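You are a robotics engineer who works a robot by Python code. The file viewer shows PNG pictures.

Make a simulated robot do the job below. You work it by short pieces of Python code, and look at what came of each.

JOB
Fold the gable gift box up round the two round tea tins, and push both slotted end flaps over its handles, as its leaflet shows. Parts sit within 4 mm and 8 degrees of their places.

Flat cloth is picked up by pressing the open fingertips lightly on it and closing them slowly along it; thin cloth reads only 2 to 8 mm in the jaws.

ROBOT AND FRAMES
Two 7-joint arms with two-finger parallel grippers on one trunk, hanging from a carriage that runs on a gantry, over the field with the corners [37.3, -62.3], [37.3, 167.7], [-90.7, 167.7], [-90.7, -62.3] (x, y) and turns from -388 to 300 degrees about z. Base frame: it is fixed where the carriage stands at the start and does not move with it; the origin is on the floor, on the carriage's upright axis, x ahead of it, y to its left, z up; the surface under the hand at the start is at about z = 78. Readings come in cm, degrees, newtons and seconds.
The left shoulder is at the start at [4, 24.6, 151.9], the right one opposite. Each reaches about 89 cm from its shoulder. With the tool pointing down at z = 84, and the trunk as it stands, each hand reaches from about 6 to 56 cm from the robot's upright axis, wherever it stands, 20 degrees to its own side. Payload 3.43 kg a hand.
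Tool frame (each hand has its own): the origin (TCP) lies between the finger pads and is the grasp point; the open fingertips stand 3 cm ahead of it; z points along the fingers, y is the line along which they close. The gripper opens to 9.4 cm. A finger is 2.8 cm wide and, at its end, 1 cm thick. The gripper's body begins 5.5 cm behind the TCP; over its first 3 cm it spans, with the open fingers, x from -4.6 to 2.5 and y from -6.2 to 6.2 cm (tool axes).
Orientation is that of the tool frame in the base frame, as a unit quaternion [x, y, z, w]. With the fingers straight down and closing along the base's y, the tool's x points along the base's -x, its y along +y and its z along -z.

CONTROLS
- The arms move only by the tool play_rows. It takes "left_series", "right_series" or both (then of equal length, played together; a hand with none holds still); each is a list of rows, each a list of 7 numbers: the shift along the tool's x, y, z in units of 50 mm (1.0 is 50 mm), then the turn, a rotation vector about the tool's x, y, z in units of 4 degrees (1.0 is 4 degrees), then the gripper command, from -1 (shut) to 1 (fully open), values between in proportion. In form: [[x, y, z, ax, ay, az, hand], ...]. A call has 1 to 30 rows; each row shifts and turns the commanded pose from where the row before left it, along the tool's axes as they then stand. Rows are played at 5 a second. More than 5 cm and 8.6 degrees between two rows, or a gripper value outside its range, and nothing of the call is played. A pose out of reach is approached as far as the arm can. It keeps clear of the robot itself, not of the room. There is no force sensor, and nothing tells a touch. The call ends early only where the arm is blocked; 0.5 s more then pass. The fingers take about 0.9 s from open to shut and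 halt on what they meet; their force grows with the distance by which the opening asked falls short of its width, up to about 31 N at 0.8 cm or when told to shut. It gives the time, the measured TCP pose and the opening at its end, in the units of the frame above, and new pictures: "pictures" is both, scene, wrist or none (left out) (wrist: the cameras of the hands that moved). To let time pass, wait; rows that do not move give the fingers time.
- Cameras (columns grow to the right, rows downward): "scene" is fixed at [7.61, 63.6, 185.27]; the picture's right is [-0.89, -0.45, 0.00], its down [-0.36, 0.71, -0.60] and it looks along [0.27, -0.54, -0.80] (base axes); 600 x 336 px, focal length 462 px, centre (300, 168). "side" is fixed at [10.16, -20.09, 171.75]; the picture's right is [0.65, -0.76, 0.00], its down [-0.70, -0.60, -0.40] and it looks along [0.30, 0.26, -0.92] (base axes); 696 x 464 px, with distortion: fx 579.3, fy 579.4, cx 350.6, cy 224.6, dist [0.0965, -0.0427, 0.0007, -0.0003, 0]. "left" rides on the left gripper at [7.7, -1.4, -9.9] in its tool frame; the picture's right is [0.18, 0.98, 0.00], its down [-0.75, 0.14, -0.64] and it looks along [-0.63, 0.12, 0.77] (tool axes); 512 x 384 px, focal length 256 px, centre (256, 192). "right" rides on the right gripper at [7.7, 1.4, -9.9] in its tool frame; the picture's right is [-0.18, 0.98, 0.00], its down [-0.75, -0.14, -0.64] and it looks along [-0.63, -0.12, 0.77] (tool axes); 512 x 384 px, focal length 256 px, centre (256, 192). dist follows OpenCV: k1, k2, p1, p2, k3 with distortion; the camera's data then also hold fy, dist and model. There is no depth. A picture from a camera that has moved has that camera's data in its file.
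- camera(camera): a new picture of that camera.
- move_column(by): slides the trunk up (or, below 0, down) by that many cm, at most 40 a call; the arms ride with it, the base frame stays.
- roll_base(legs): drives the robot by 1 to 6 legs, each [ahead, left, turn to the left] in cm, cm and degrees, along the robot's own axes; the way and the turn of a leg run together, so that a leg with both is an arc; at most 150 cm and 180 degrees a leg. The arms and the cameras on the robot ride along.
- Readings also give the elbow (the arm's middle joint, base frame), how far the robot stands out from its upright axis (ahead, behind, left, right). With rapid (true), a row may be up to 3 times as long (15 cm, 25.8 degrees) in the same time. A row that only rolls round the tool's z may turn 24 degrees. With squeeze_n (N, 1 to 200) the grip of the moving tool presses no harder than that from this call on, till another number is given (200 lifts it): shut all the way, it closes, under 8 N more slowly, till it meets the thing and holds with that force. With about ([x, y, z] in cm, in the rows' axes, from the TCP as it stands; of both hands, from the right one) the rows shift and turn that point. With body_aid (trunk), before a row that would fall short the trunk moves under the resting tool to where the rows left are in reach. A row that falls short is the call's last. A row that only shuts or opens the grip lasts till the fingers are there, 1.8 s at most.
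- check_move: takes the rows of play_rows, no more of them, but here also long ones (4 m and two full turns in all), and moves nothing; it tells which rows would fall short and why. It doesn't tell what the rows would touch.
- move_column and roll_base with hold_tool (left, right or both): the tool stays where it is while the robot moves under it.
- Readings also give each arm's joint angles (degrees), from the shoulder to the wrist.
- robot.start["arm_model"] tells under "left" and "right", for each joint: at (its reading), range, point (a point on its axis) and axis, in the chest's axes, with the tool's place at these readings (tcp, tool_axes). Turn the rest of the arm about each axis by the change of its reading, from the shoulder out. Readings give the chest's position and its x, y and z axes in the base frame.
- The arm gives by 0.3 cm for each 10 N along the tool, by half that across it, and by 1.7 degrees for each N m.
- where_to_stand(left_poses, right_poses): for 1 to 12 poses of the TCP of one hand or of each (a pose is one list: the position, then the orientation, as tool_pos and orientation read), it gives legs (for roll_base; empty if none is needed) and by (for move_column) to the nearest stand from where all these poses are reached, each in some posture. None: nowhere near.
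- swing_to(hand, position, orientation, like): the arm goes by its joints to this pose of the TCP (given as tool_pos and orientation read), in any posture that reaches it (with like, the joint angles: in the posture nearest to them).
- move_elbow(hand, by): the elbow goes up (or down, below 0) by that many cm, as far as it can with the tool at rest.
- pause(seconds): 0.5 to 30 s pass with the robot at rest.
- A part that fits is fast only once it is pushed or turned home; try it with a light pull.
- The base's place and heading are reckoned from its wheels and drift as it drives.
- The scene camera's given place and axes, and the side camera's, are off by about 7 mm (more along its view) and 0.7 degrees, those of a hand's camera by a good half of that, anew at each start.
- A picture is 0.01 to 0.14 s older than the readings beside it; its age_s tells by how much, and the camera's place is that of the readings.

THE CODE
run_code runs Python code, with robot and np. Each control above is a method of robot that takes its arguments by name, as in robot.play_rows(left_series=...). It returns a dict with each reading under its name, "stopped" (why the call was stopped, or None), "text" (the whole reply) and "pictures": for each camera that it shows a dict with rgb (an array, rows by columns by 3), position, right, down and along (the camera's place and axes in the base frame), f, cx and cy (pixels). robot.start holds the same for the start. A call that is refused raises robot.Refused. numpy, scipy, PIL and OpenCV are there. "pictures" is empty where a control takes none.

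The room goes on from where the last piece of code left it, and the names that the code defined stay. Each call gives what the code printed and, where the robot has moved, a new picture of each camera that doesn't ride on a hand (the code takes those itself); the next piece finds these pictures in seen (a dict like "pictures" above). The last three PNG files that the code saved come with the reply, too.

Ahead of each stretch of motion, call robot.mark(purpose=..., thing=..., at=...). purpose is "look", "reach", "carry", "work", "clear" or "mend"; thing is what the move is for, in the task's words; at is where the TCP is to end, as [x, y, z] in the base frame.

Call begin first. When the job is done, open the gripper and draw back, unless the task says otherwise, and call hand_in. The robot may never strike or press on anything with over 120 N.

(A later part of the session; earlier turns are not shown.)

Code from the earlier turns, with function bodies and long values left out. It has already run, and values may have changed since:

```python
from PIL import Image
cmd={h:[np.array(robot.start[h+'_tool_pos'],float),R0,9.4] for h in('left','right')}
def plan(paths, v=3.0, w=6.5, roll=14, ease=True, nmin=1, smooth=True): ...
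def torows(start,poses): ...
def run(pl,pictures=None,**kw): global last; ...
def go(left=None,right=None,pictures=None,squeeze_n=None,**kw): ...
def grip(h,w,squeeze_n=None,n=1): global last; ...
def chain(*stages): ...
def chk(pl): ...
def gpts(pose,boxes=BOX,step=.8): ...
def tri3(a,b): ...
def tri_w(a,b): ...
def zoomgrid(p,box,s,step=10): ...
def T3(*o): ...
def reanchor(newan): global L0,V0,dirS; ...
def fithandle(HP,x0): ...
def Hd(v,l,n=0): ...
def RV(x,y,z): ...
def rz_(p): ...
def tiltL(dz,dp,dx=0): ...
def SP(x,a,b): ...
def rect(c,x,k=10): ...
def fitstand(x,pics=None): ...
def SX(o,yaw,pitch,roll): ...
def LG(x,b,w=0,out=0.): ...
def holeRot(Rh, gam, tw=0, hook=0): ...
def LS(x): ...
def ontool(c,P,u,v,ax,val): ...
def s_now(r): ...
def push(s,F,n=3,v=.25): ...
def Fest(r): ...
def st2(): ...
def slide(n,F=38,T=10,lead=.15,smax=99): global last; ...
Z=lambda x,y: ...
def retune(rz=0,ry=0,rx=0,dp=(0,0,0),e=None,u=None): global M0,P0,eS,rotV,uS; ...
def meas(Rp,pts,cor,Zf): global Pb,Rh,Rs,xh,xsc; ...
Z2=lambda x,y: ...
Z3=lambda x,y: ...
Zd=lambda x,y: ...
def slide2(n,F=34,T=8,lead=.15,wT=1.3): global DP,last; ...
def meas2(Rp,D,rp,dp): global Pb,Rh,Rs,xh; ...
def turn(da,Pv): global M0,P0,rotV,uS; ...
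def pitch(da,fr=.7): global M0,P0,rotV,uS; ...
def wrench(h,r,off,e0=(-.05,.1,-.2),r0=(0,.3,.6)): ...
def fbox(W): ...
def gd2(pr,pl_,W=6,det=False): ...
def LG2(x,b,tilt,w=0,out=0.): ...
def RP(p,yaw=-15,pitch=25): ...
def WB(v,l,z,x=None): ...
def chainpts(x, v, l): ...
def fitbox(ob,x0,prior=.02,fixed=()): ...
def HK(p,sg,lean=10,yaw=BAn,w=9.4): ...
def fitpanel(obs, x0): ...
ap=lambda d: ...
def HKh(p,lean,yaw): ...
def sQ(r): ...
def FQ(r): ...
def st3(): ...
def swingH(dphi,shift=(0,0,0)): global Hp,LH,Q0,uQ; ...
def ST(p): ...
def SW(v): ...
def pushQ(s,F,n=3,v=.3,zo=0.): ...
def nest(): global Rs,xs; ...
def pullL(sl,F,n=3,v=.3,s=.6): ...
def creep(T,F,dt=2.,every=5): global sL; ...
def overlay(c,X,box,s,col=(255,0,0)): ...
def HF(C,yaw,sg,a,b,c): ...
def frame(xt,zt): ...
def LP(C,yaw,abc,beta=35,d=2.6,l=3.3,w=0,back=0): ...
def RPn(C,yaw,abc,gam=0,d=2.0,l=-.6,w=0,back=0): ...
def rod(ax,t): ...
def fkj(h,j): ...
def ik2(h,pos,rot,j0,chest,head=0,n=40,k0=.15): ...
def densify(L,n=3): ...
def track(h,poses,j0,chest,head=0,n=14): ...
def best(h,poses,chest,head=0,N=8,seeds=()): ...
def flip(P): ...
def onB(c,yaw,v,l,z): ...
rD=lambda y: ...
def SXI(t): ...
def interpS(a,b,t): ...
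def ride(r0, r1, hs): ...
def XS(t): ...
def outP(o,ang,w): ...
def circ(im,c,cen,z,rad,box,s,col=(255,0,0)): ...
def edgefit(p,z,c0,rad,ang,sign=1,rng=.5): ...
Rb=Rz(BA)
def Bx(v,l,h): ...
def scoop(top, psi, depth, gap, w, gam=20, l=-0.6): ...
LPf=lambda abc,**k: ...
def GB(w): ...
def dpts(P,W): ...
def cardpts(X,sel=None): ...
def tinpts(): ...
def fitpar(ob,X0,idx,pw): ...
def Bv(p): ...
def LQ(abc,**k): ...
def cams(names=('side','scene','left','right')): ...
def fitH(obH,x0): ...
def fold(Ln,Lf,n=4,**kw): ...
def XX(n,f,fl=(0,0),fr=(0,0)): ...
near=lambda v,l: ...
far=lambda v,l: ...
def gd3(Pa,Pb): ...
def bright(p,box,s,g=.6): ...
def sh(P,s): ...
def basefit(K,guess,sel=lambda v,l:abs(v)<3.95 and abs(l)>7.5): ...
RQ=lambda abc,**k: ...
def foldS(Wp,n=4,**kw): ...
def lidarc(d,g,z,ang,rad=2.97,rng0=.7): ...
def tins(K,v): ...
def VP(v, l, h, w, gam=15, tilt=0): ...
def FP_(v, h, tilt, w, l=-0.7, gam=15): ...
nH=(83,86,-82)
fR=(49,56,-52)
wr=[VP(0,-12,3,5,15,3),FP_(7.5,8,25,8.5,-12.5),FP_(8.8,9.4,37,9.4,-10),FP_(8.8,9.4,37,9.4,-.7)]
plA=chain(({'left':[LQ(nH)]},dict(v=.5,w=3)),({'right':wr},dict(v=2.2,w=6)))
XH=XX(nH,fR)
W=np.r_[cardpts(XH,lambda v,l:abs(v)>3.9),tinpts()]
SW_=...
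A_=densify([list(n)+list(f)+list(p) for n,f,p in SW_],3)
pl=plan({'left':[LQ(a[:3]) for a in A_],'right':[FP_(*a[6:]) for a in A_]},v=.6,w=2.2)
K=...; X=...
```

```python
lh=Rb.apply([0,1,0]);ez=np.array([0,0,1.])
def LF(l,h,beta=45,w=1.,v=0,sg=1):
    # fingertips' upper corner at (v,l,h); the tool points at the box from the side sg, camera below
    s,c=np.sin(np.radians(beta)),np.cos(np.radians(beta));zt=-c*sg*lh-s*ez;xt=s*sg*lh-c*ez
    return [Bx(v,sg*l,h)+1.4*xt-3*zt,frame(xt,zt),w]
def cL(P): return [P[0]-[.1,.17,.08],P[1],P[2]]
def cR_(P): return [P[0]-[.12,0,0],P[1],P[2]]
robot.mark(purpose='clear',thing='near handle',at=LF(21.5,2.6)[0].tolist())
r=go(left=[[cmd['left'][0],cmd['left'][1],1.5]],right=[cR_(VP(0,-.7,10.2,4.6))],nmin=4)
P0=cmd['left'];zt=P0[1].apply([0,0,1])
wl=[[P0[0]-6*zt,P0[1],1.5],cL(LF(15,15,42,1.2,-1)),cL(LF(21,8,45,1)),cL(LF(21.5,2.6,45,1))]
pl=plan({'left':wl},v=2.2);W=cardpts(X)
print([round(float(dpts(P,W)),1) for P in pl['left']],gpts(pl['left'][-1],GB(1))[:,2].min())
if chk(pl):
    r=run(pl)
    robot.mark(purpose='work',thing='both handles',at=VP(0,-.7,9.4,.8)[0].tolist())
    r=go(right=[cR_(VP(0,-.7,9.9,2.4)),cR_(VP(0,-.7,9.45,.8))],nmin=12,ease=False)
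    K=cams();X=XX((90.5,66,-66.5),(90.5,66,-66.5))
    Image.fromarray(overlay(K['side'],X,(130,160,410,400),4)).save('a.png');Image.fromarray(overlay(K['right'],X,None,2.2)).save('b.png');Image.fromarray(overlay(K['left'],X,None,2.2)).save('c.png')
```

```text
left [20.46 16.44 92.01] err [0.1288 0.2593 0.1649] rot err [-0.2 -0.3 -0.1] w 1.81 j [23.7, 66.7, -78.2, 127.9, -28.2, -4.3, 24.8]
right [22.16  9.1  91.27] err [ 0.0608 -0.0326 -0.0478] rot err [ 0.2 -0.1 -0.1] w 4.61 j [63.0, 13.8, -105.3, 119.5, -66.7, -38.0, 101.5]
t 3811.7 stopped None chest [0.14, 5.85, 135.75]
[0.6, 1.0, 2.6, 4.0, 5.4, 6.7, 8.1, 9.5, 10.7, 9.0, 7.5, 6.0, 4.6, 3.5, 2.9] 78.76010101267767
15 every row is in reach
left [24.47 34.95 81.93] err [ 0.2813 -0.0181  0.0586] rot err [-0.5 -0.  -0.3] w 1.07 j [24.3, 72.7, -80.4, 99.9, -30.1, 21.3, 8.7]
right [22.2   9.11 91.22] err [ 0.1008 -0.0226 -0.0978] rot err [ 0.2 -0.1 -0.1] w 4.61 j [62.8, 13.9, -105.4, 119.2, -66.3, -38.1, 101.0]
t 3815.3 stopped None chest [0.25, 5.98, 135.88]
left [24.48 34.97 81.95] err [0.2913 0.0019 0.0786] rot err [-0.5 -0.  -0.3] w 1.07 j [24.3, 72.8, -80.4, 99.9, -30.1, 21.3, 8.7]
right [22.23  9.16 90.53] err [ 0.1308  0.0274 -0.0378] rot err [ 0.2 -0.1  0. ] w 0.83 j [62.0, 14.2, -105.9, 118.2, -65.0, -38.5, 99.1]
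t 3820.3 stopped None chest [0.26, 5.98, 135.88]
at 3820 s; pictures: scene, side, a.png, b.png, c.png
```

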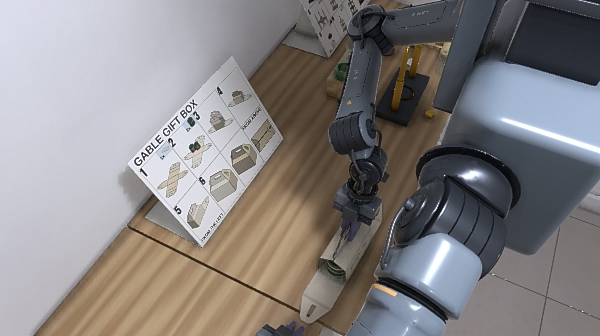

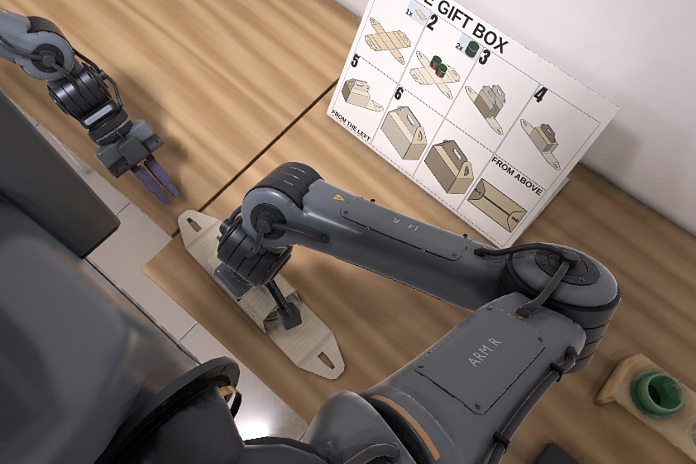

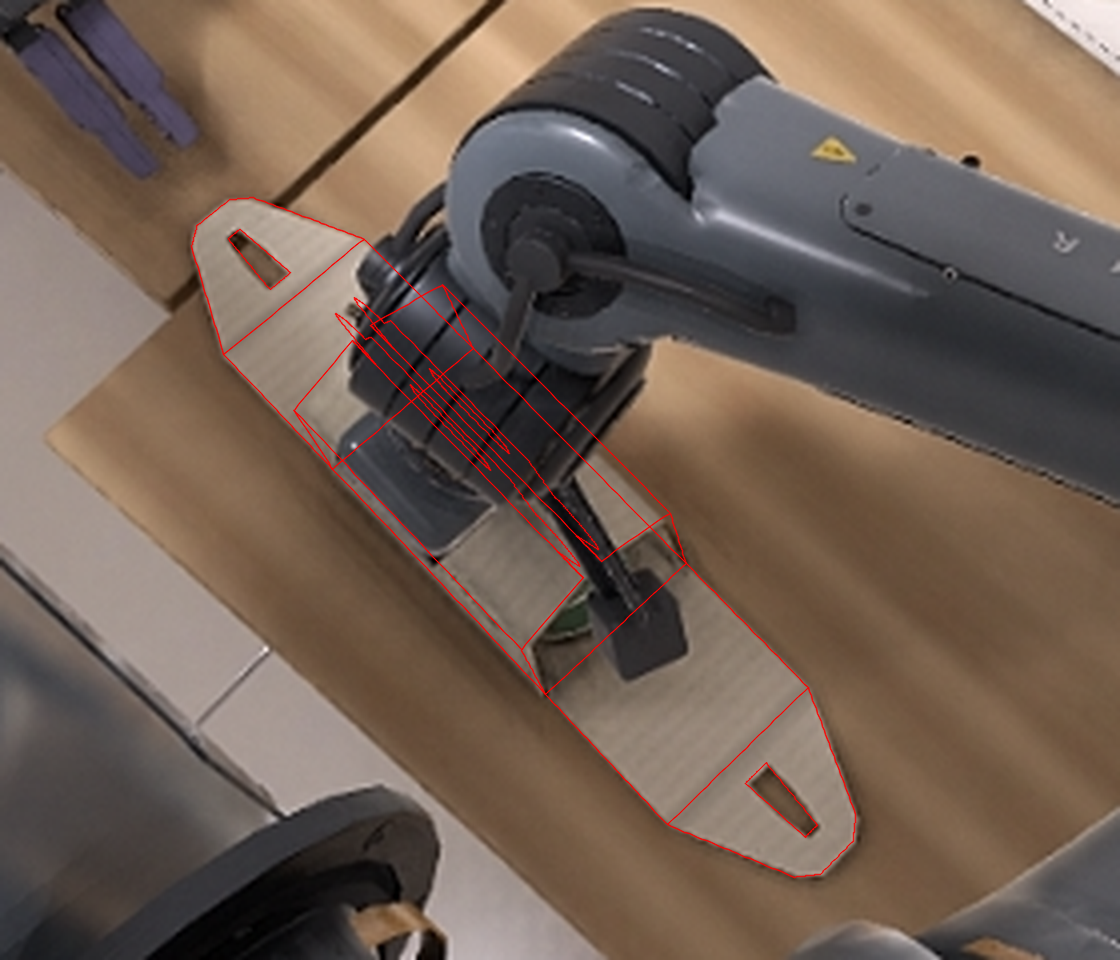

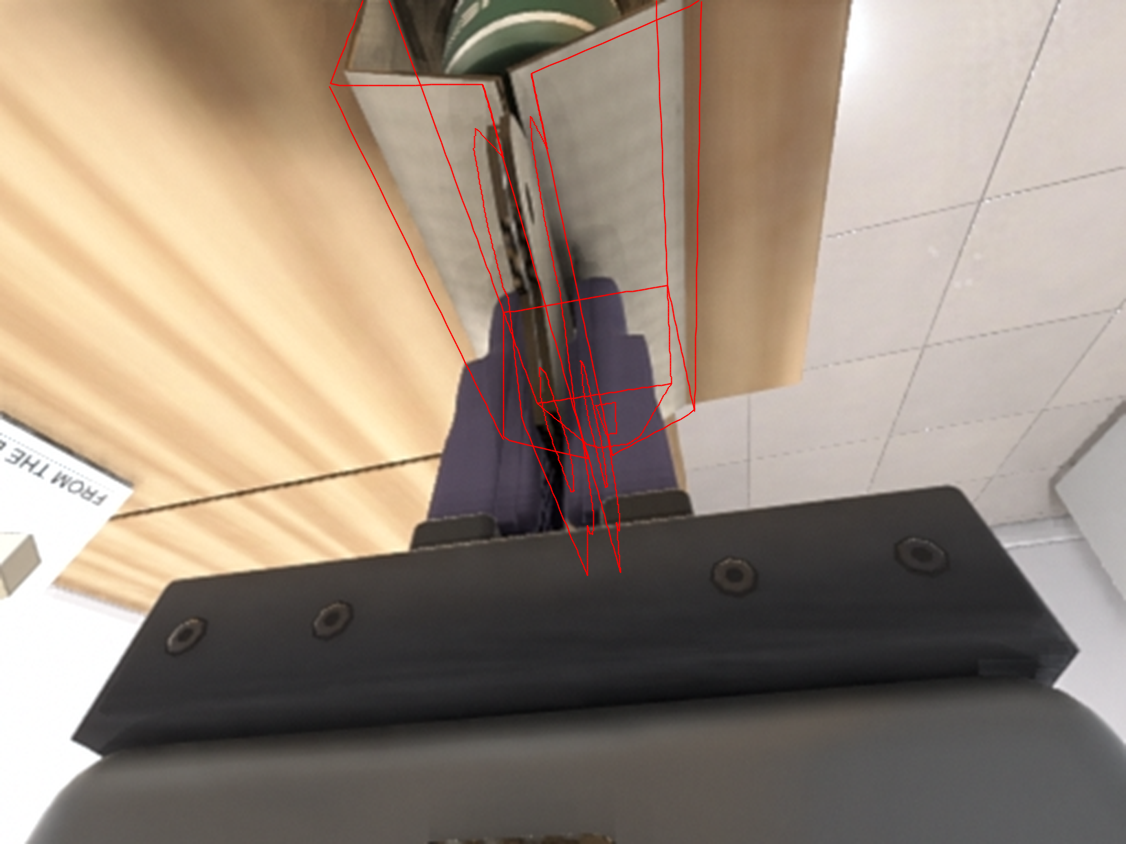

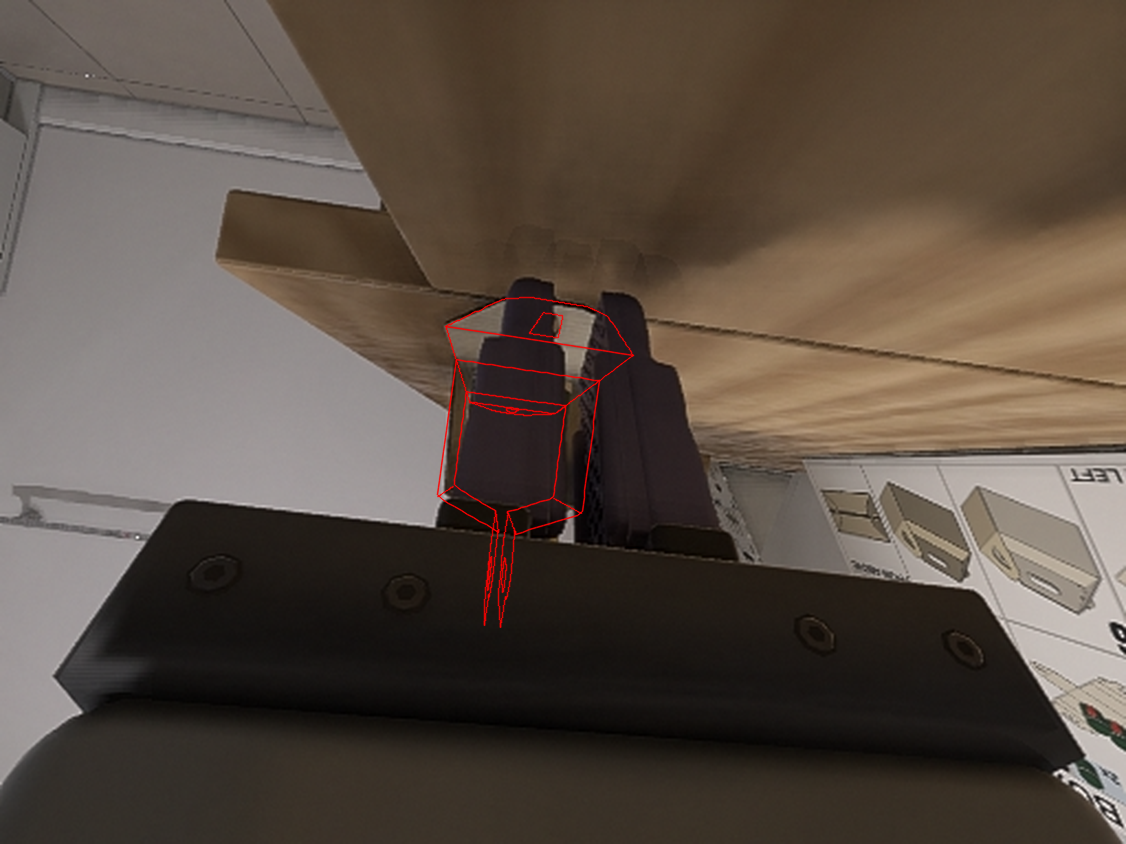

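```python
Image.fromarray(bright(K['right'],(145,0,325,200),5.5,.8)).save('a.png');Image.fromarray(bright(K['scene'],(305,205,385,295),11,.8)).save('b.png')
```

```text
at 3820 s; pictures: a.png, b.png
```

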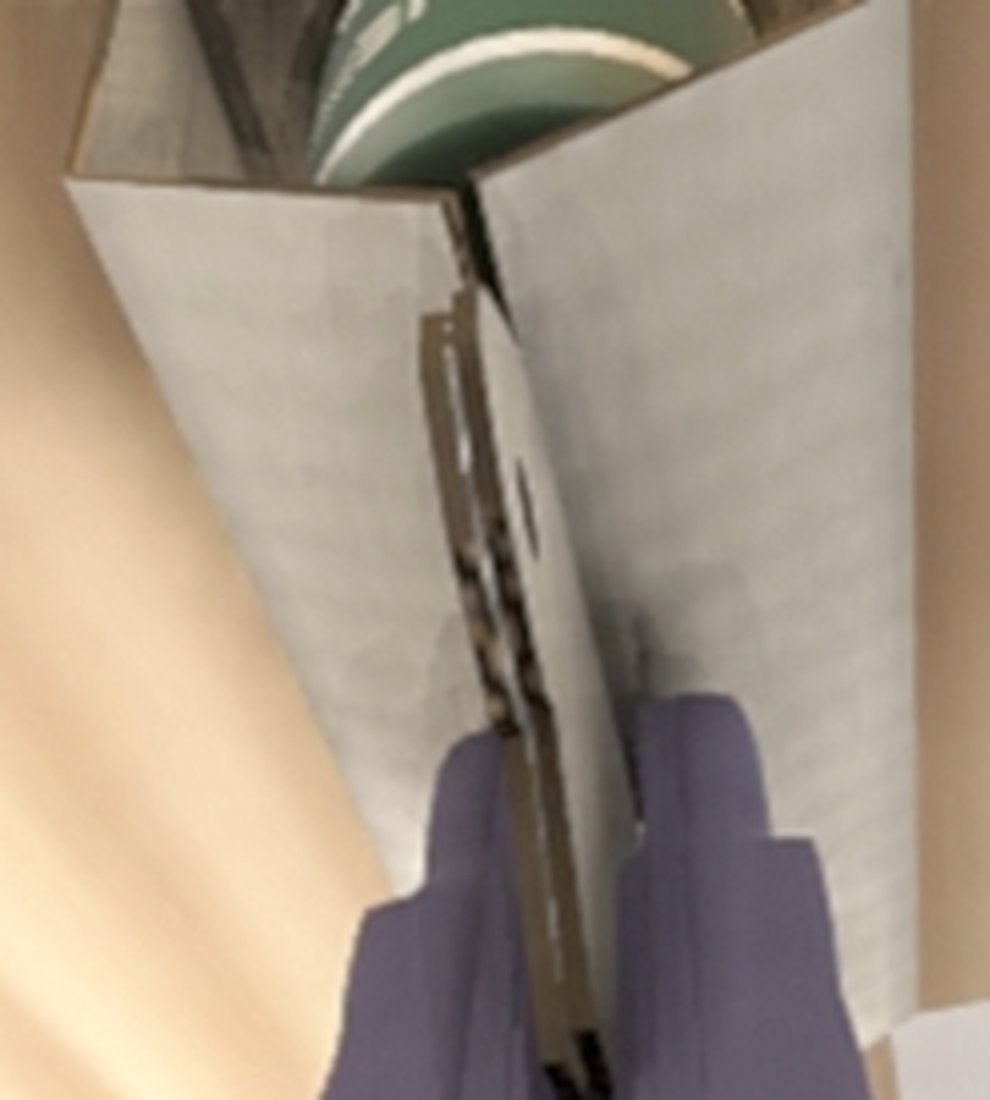

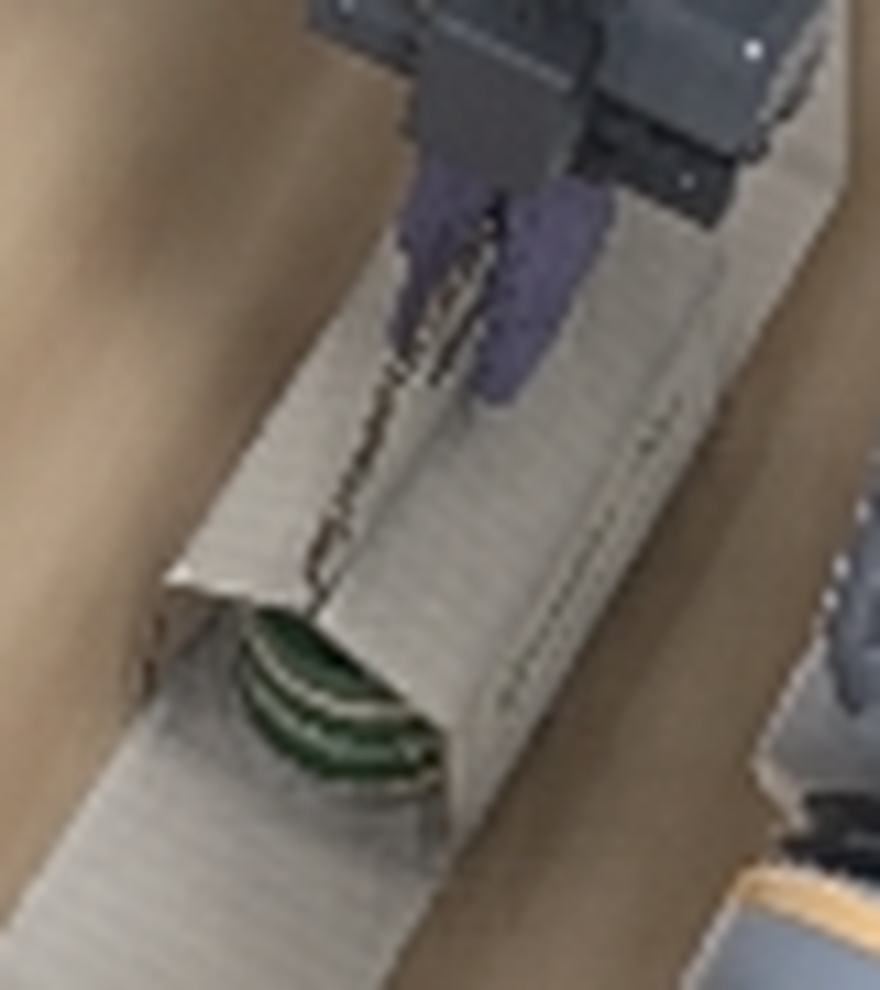

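```python
robot.mark(purpose='work',thing='handles, lifting the box for the left end flap',at=VP(0,-.7,13.2,0)[0].tolist())
r=grip('right',0)
r=go(right=[cR_(VP(0,-.7,13.2,0))],v=.45)
K=cams();X=XX((94,62,-66),(94,62,-66));X[2]+=3.4
Image.fromarray(overlay(K['scene'],X,(280,185,430,336),7)).save('a.png');Image.fromarray(overlay(K['right'],X,None,2.2)).save('b.png');Image.fromarray(overlay(K['left'],X,(130,60,380,300),4.5)).save('c.png')
```

```text
left [24.48 34.96 81.95] err [ 0.2913 -0.0081  0.0786] rot err [-0.5 -0.  -0.3] w 1.07 j [24.3, 72.8, -80.4, 99.9, -30.1, 21.3, 8.8]
right [22.23  9.16 90.53] err [ 0.1308  0.0274 -0.0378] rot err [ 0.2 -0.1  0. ] w 0.78 j [62.0, 14.2, -105.9, 118.2, -65.0, -38.5, 99.1]
t 3821.2 stopped None chest [0.25, 5.98, 135.88]
left [24.47 34.94 81.95] err [ 0.2813 -0.0281  0.0786] rot err [-0.5  0.  -0.3] w 1.07 j [24.4, 73.0, -80.4, 100.3, -30.2, 21.2, 8.9]
right [22.19  9.15 94.22] err [ 0.0908  0.0174 -0.0978] rot err [ 0.2 -0.1 -0.1] w 0.78 j [67.7, 12.4, -104.4, 123.2, -69.9, -34.7, 108.3]
t 3823.6 stopped None chest [0.3, 5.73, 135.59]
at 3824 s; pictures: scene, side, a.png, b.png, c.png
```

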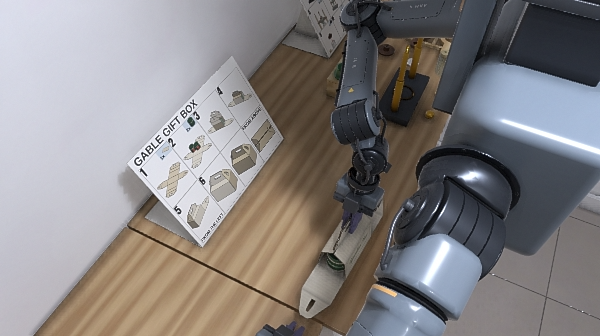

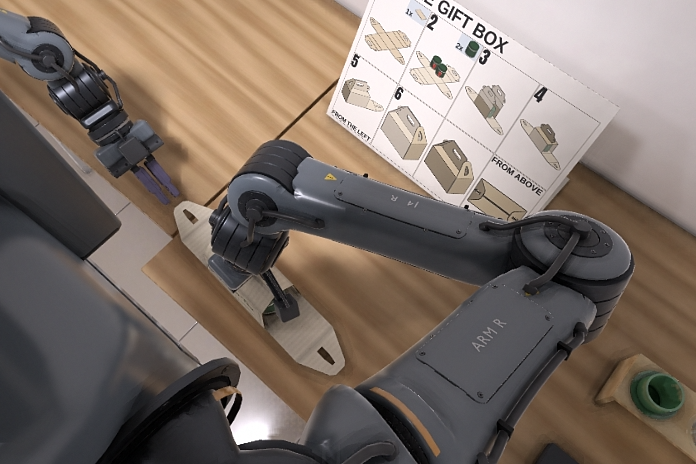

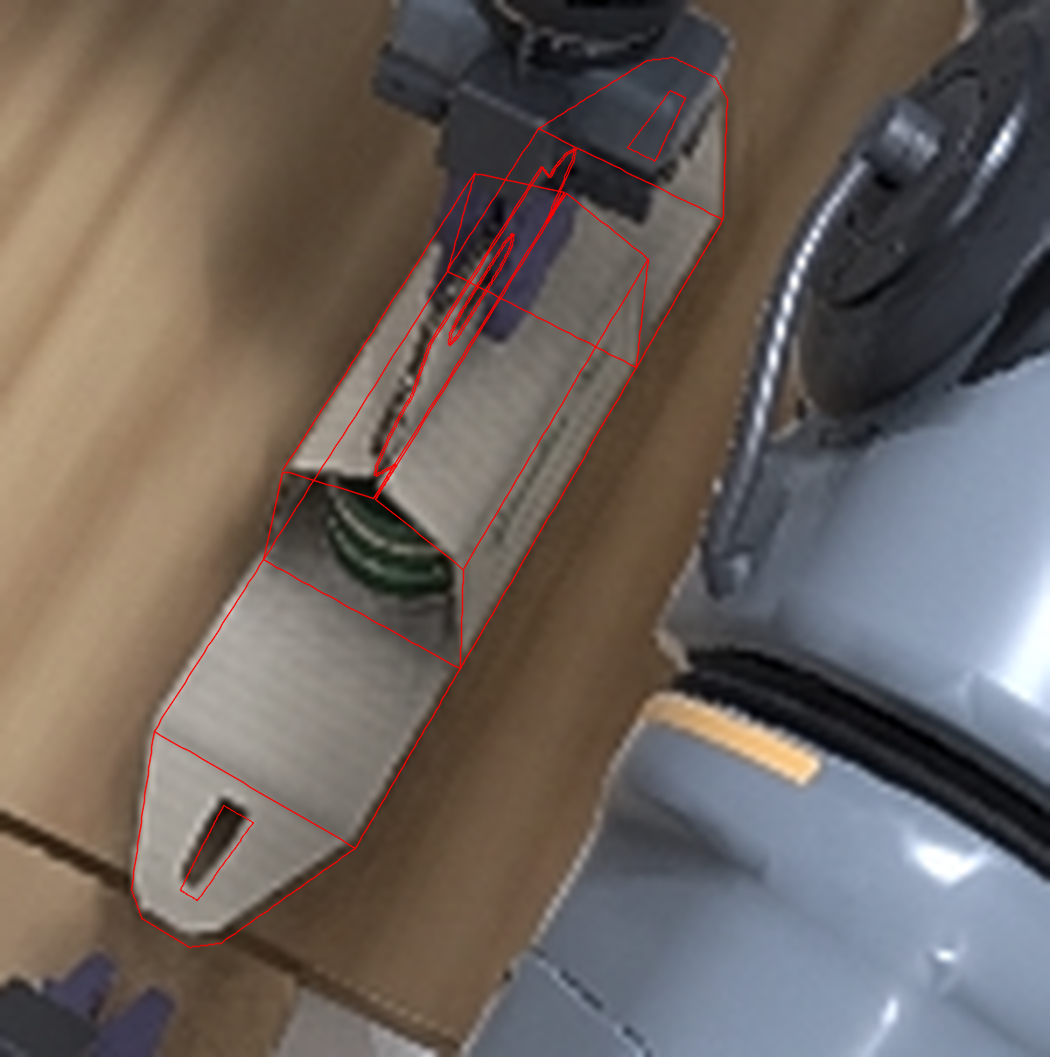

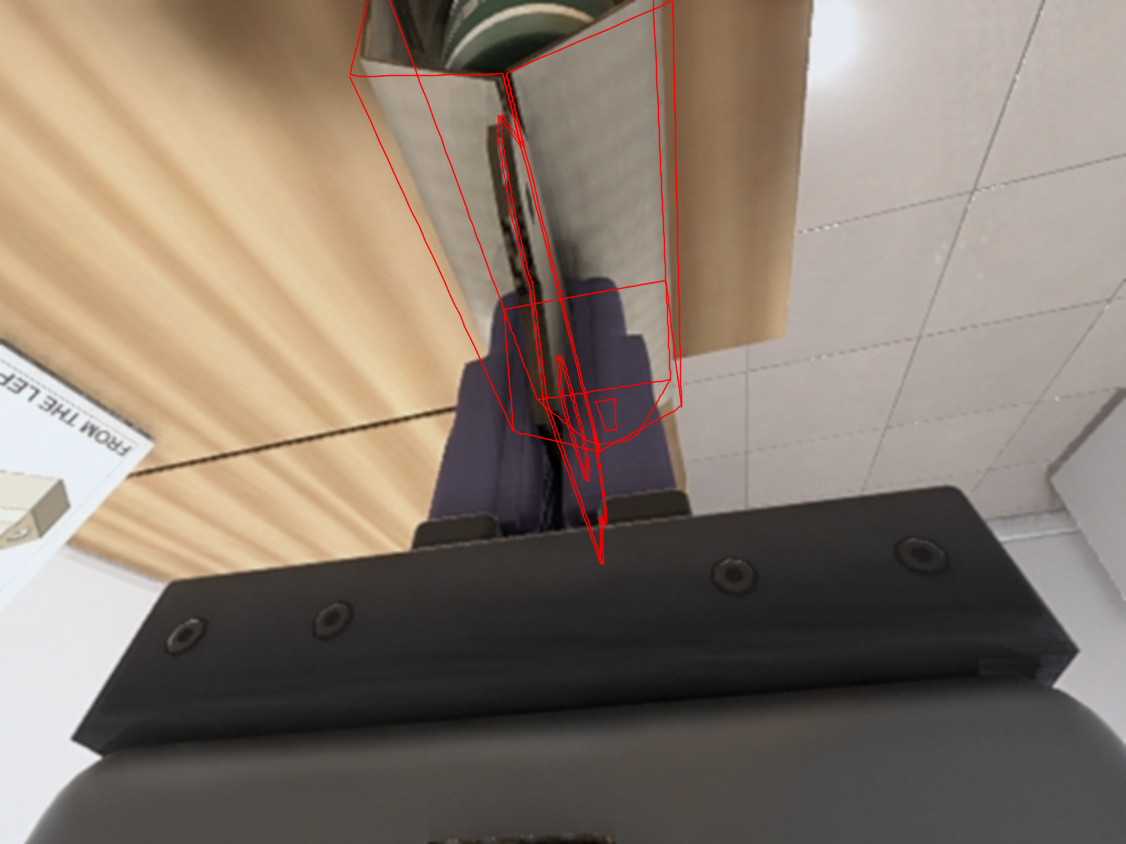

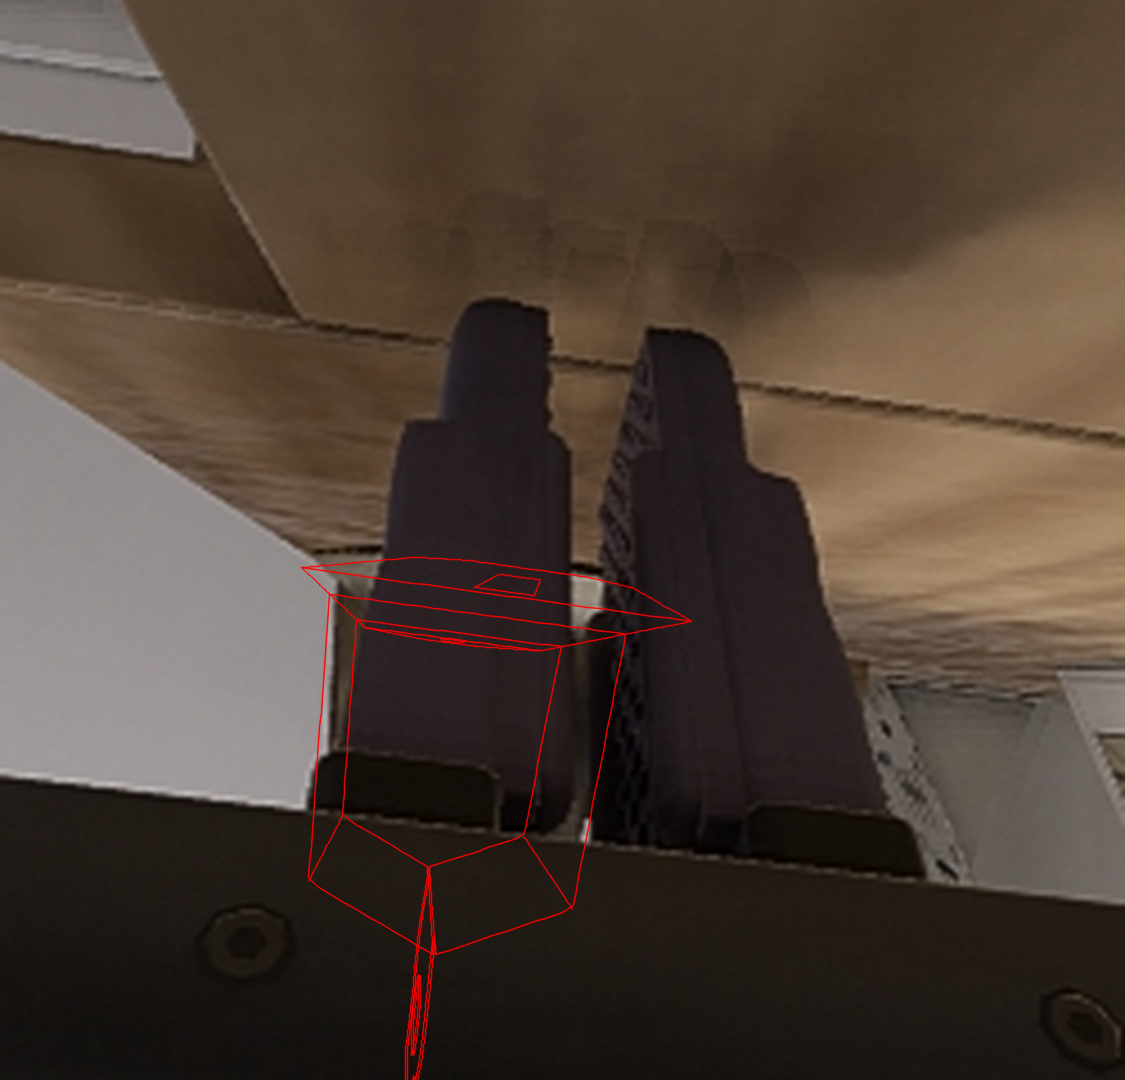

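```python
def UU(e,g,s=4.3,beta=45):
    E,G=np.radians(e),np.radians(e+g);H0=np.array([6.85+7.32*np.cos(E),7.32*np.sin(E)]);u=np.array([np.cos(G),np.sin(G)]);n=np.array([np.sin(G),-np.cos(G)])
    if e+g<beta: return H0+5.65*u+.12*n-(5.65-s)*np.array([np.cos(np.radians(beta)),np.sin(np.radians(beta))])
    return H0+s*u+.12*n
def cL(P): return [P[0]-[.27,0,.08],P[1],P[2]]
robot.mark(purpose='reach',thing='left end flap',at=LF(18.95,2.3)[0].tolist())
r=go(left=[cL(LF(20.5,2.35,45,.6)),cL(LF(18.95,2.35,45,.6))],v=.8)
print(UU(14,2),UU(22,7))
robot.mark(purpose='work',thing='left end flap',at=LF(*UU(22,7))[0].tolist())
r=go(left=[cL(LF(*UU(14,3),45,.6)),cL(LF(*UU(22,7),45,.6))],right=[cR_(VP(0,-.7,9.9,0)),cR_(VP(0,-.7,8.9,0))],v=.4)
K=cams();X=XX((91,77,-78),(91,77,-78),(22,7))
Image.fromarray(overlay(K['scene'],X,(280,185,430,336),7)).save('a.png');Image.fromarray(overlay(K['right'],X,None,2.2)).save('b.png');Image.fromarray(overlay(K['side'],X,(130,160,410,400),4)).save('c.png')
```

```text
left [24.06 32.63 81.56] err [ 0.2436  0.0338 -0.0614] rot err [-0.5 -0.  -0.3] w 0.62 j [23.5, 71.2, -80.3, 101.9, -29.2, 18.0, 10.0]
right [22.32  9.25 94.39] err [0.2208 0.1174 0.0722] rot err [ 0.2 -0.1  0. ] w 0.78 j [67.7, 12.4, -104.4, 123.3, -70.0, -34.6, 108.3]
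t 3825.0 stopped None chest [0.3, 5.72, 135.59]
[18.4622  2.2583] [17.6822  4.4217]
left [23.98 31.41 83.6 ] err [ 0.2642  0.0777 -0.0931] rot err [-0.4 -0.  -0.2] w 0.62 j [23.8, 73.0, -79.3, 106.8, -29.6, 15.5, 12.3]
right [22.05  9.08 89.98] err [-0.0492 -0.0526 -0.0378] rot err [ 0.2 -0.1  0. ] w 0.78 j [63.2, 13.9, -107.5, 118.3, -63.4, -38.2, 99.3]
t 3828.6 stopped None chest [0.31, 5.74, 135.59]
at 3829 s; pictures: scene, side, a.png, b.png, c.png
```

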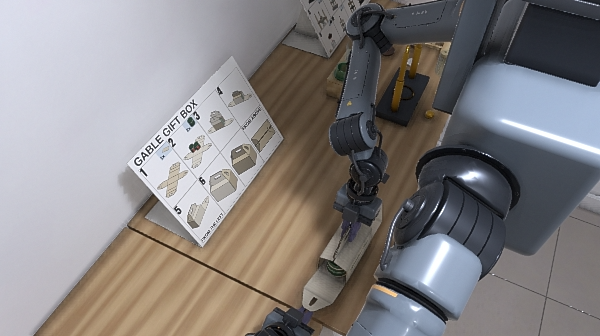

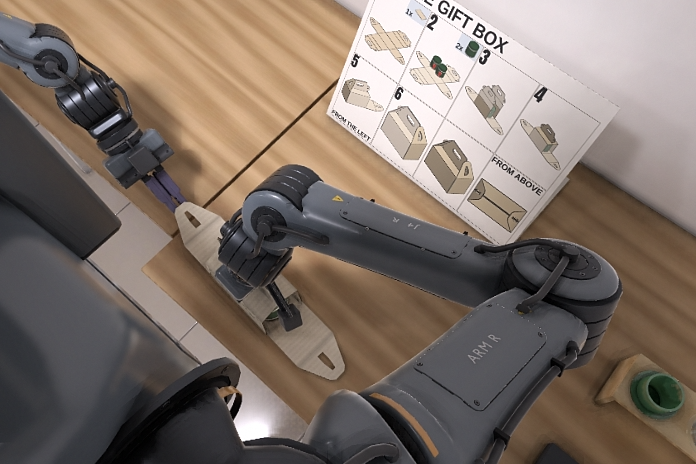

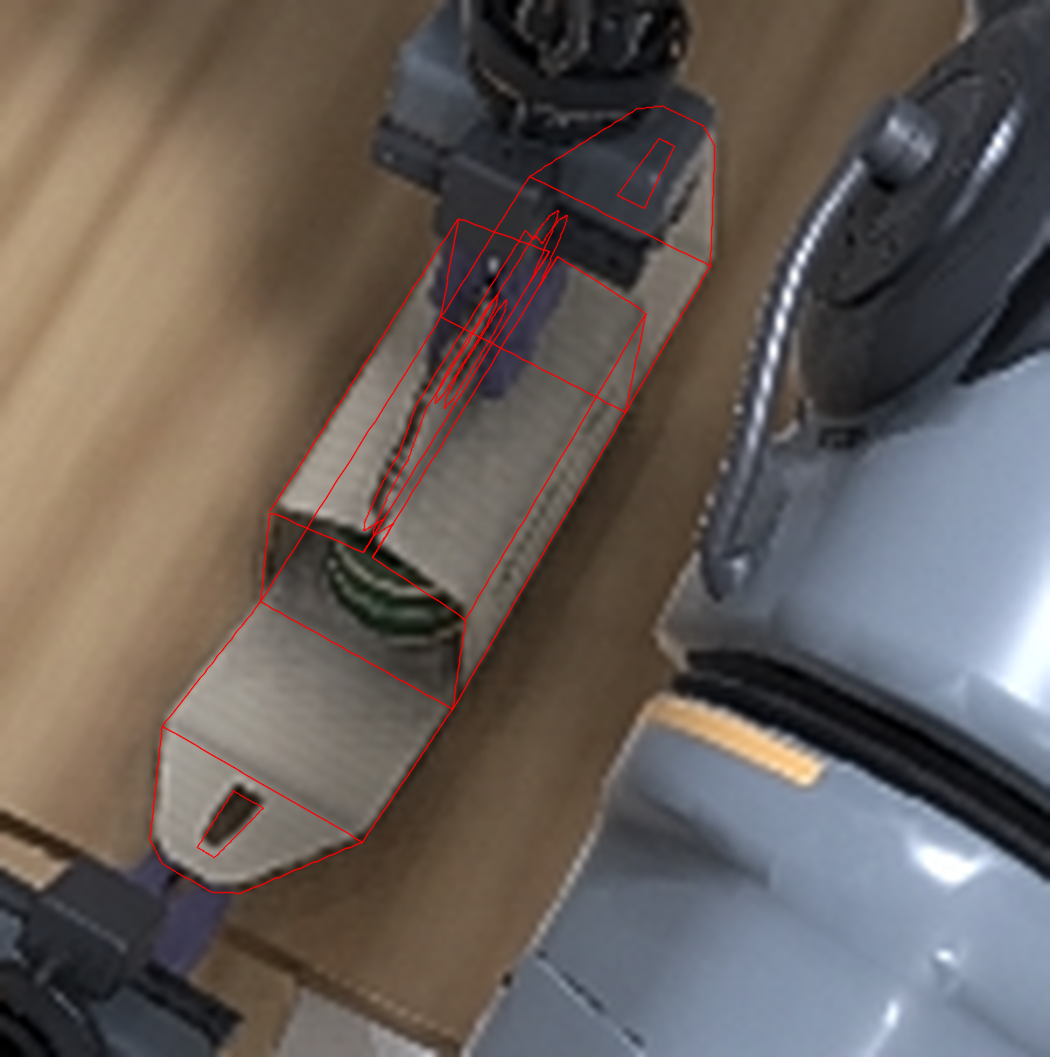

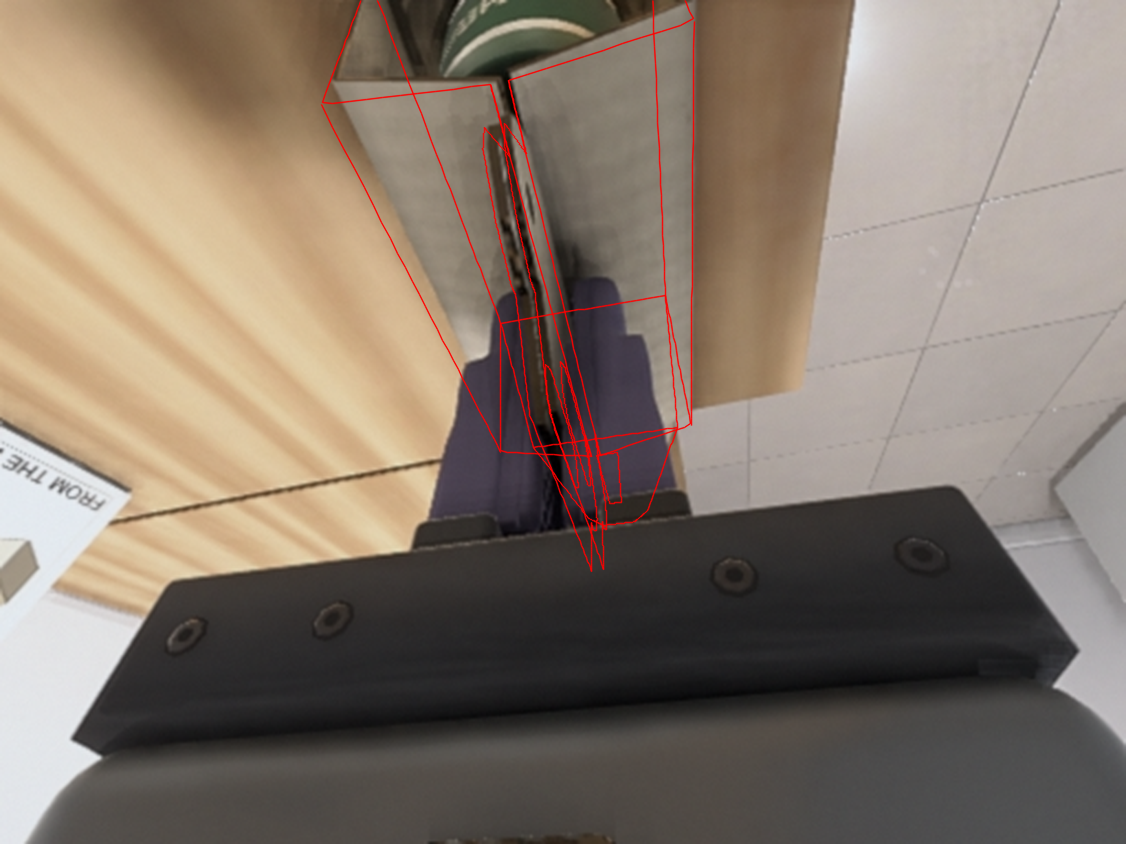

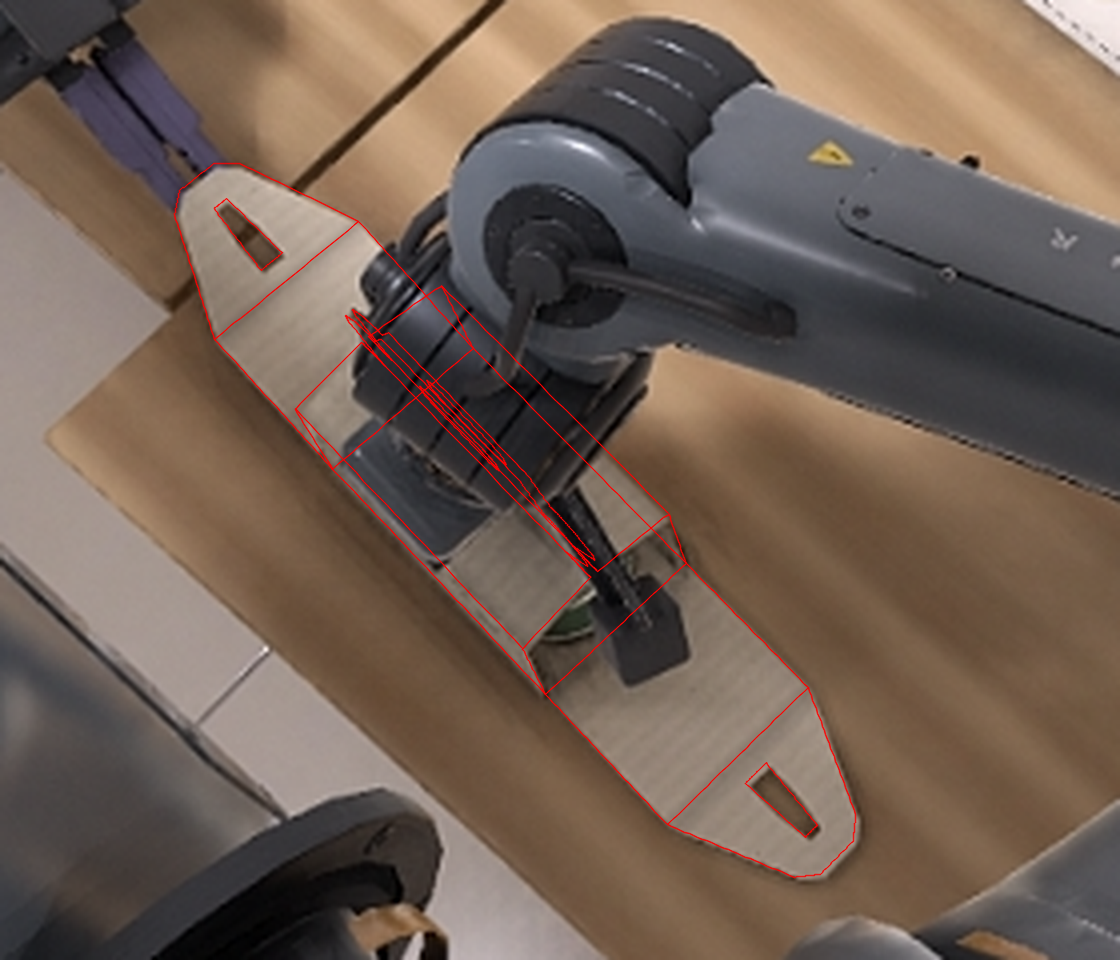

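```python
EG=densify([(22,7),(35,12),(52,17),(70,18)],3)[1:]
pl=plan({'left':[cL(LF(*UU(e,g),45,np.interp(e,[22,40,60],[.6,.6,1.2]))) for e,g in EG]},v=.8)
print(gd3(pl['left'][-1],cmd['right']))
if chk(pl):
    robot.mark(purpose='work',thing='left end flap',at=pl['left'][-1][0].tolist())
    r=run(pl);K=cams();X=XX((92,73,-75),(92,73,-75),(70,18))
    Image.fromarray(overlay(K['scene'],X,(290,205,400,315),9)).save('a.png');Image.fromarray(overlay(K['left'],X,(130,0,380,250),4.5)).save('b.png');Image.fromarray(overlay(K['side'],X,(170,195,300,325),8)).save('c.png')
```

```text
9.144249505756616
16 every row is in reach
left [23.16 23.42 90.5 ] err [0.0835 0.1209 0.0569] rot err [-0.4 -0.2  0.1] w 1.21 j [25.7, 73.0, -76.0, 123.6, -32.3, 2.2, 23.4]
right [22.06  9.07 89.93] err [-0.0392 -0.0626 -0.0878] rot err [ 0.2 -0.1  0. ] w 0.78 j [63.1, 13.9, -107.5, 118.2, -63.3, -38.2, 99.2]
t 3832.0 stopped None chest [0.31, 5.73, 135.59]
at 3832 s; pictures: scene, side, a.png, b.png, c.png
```

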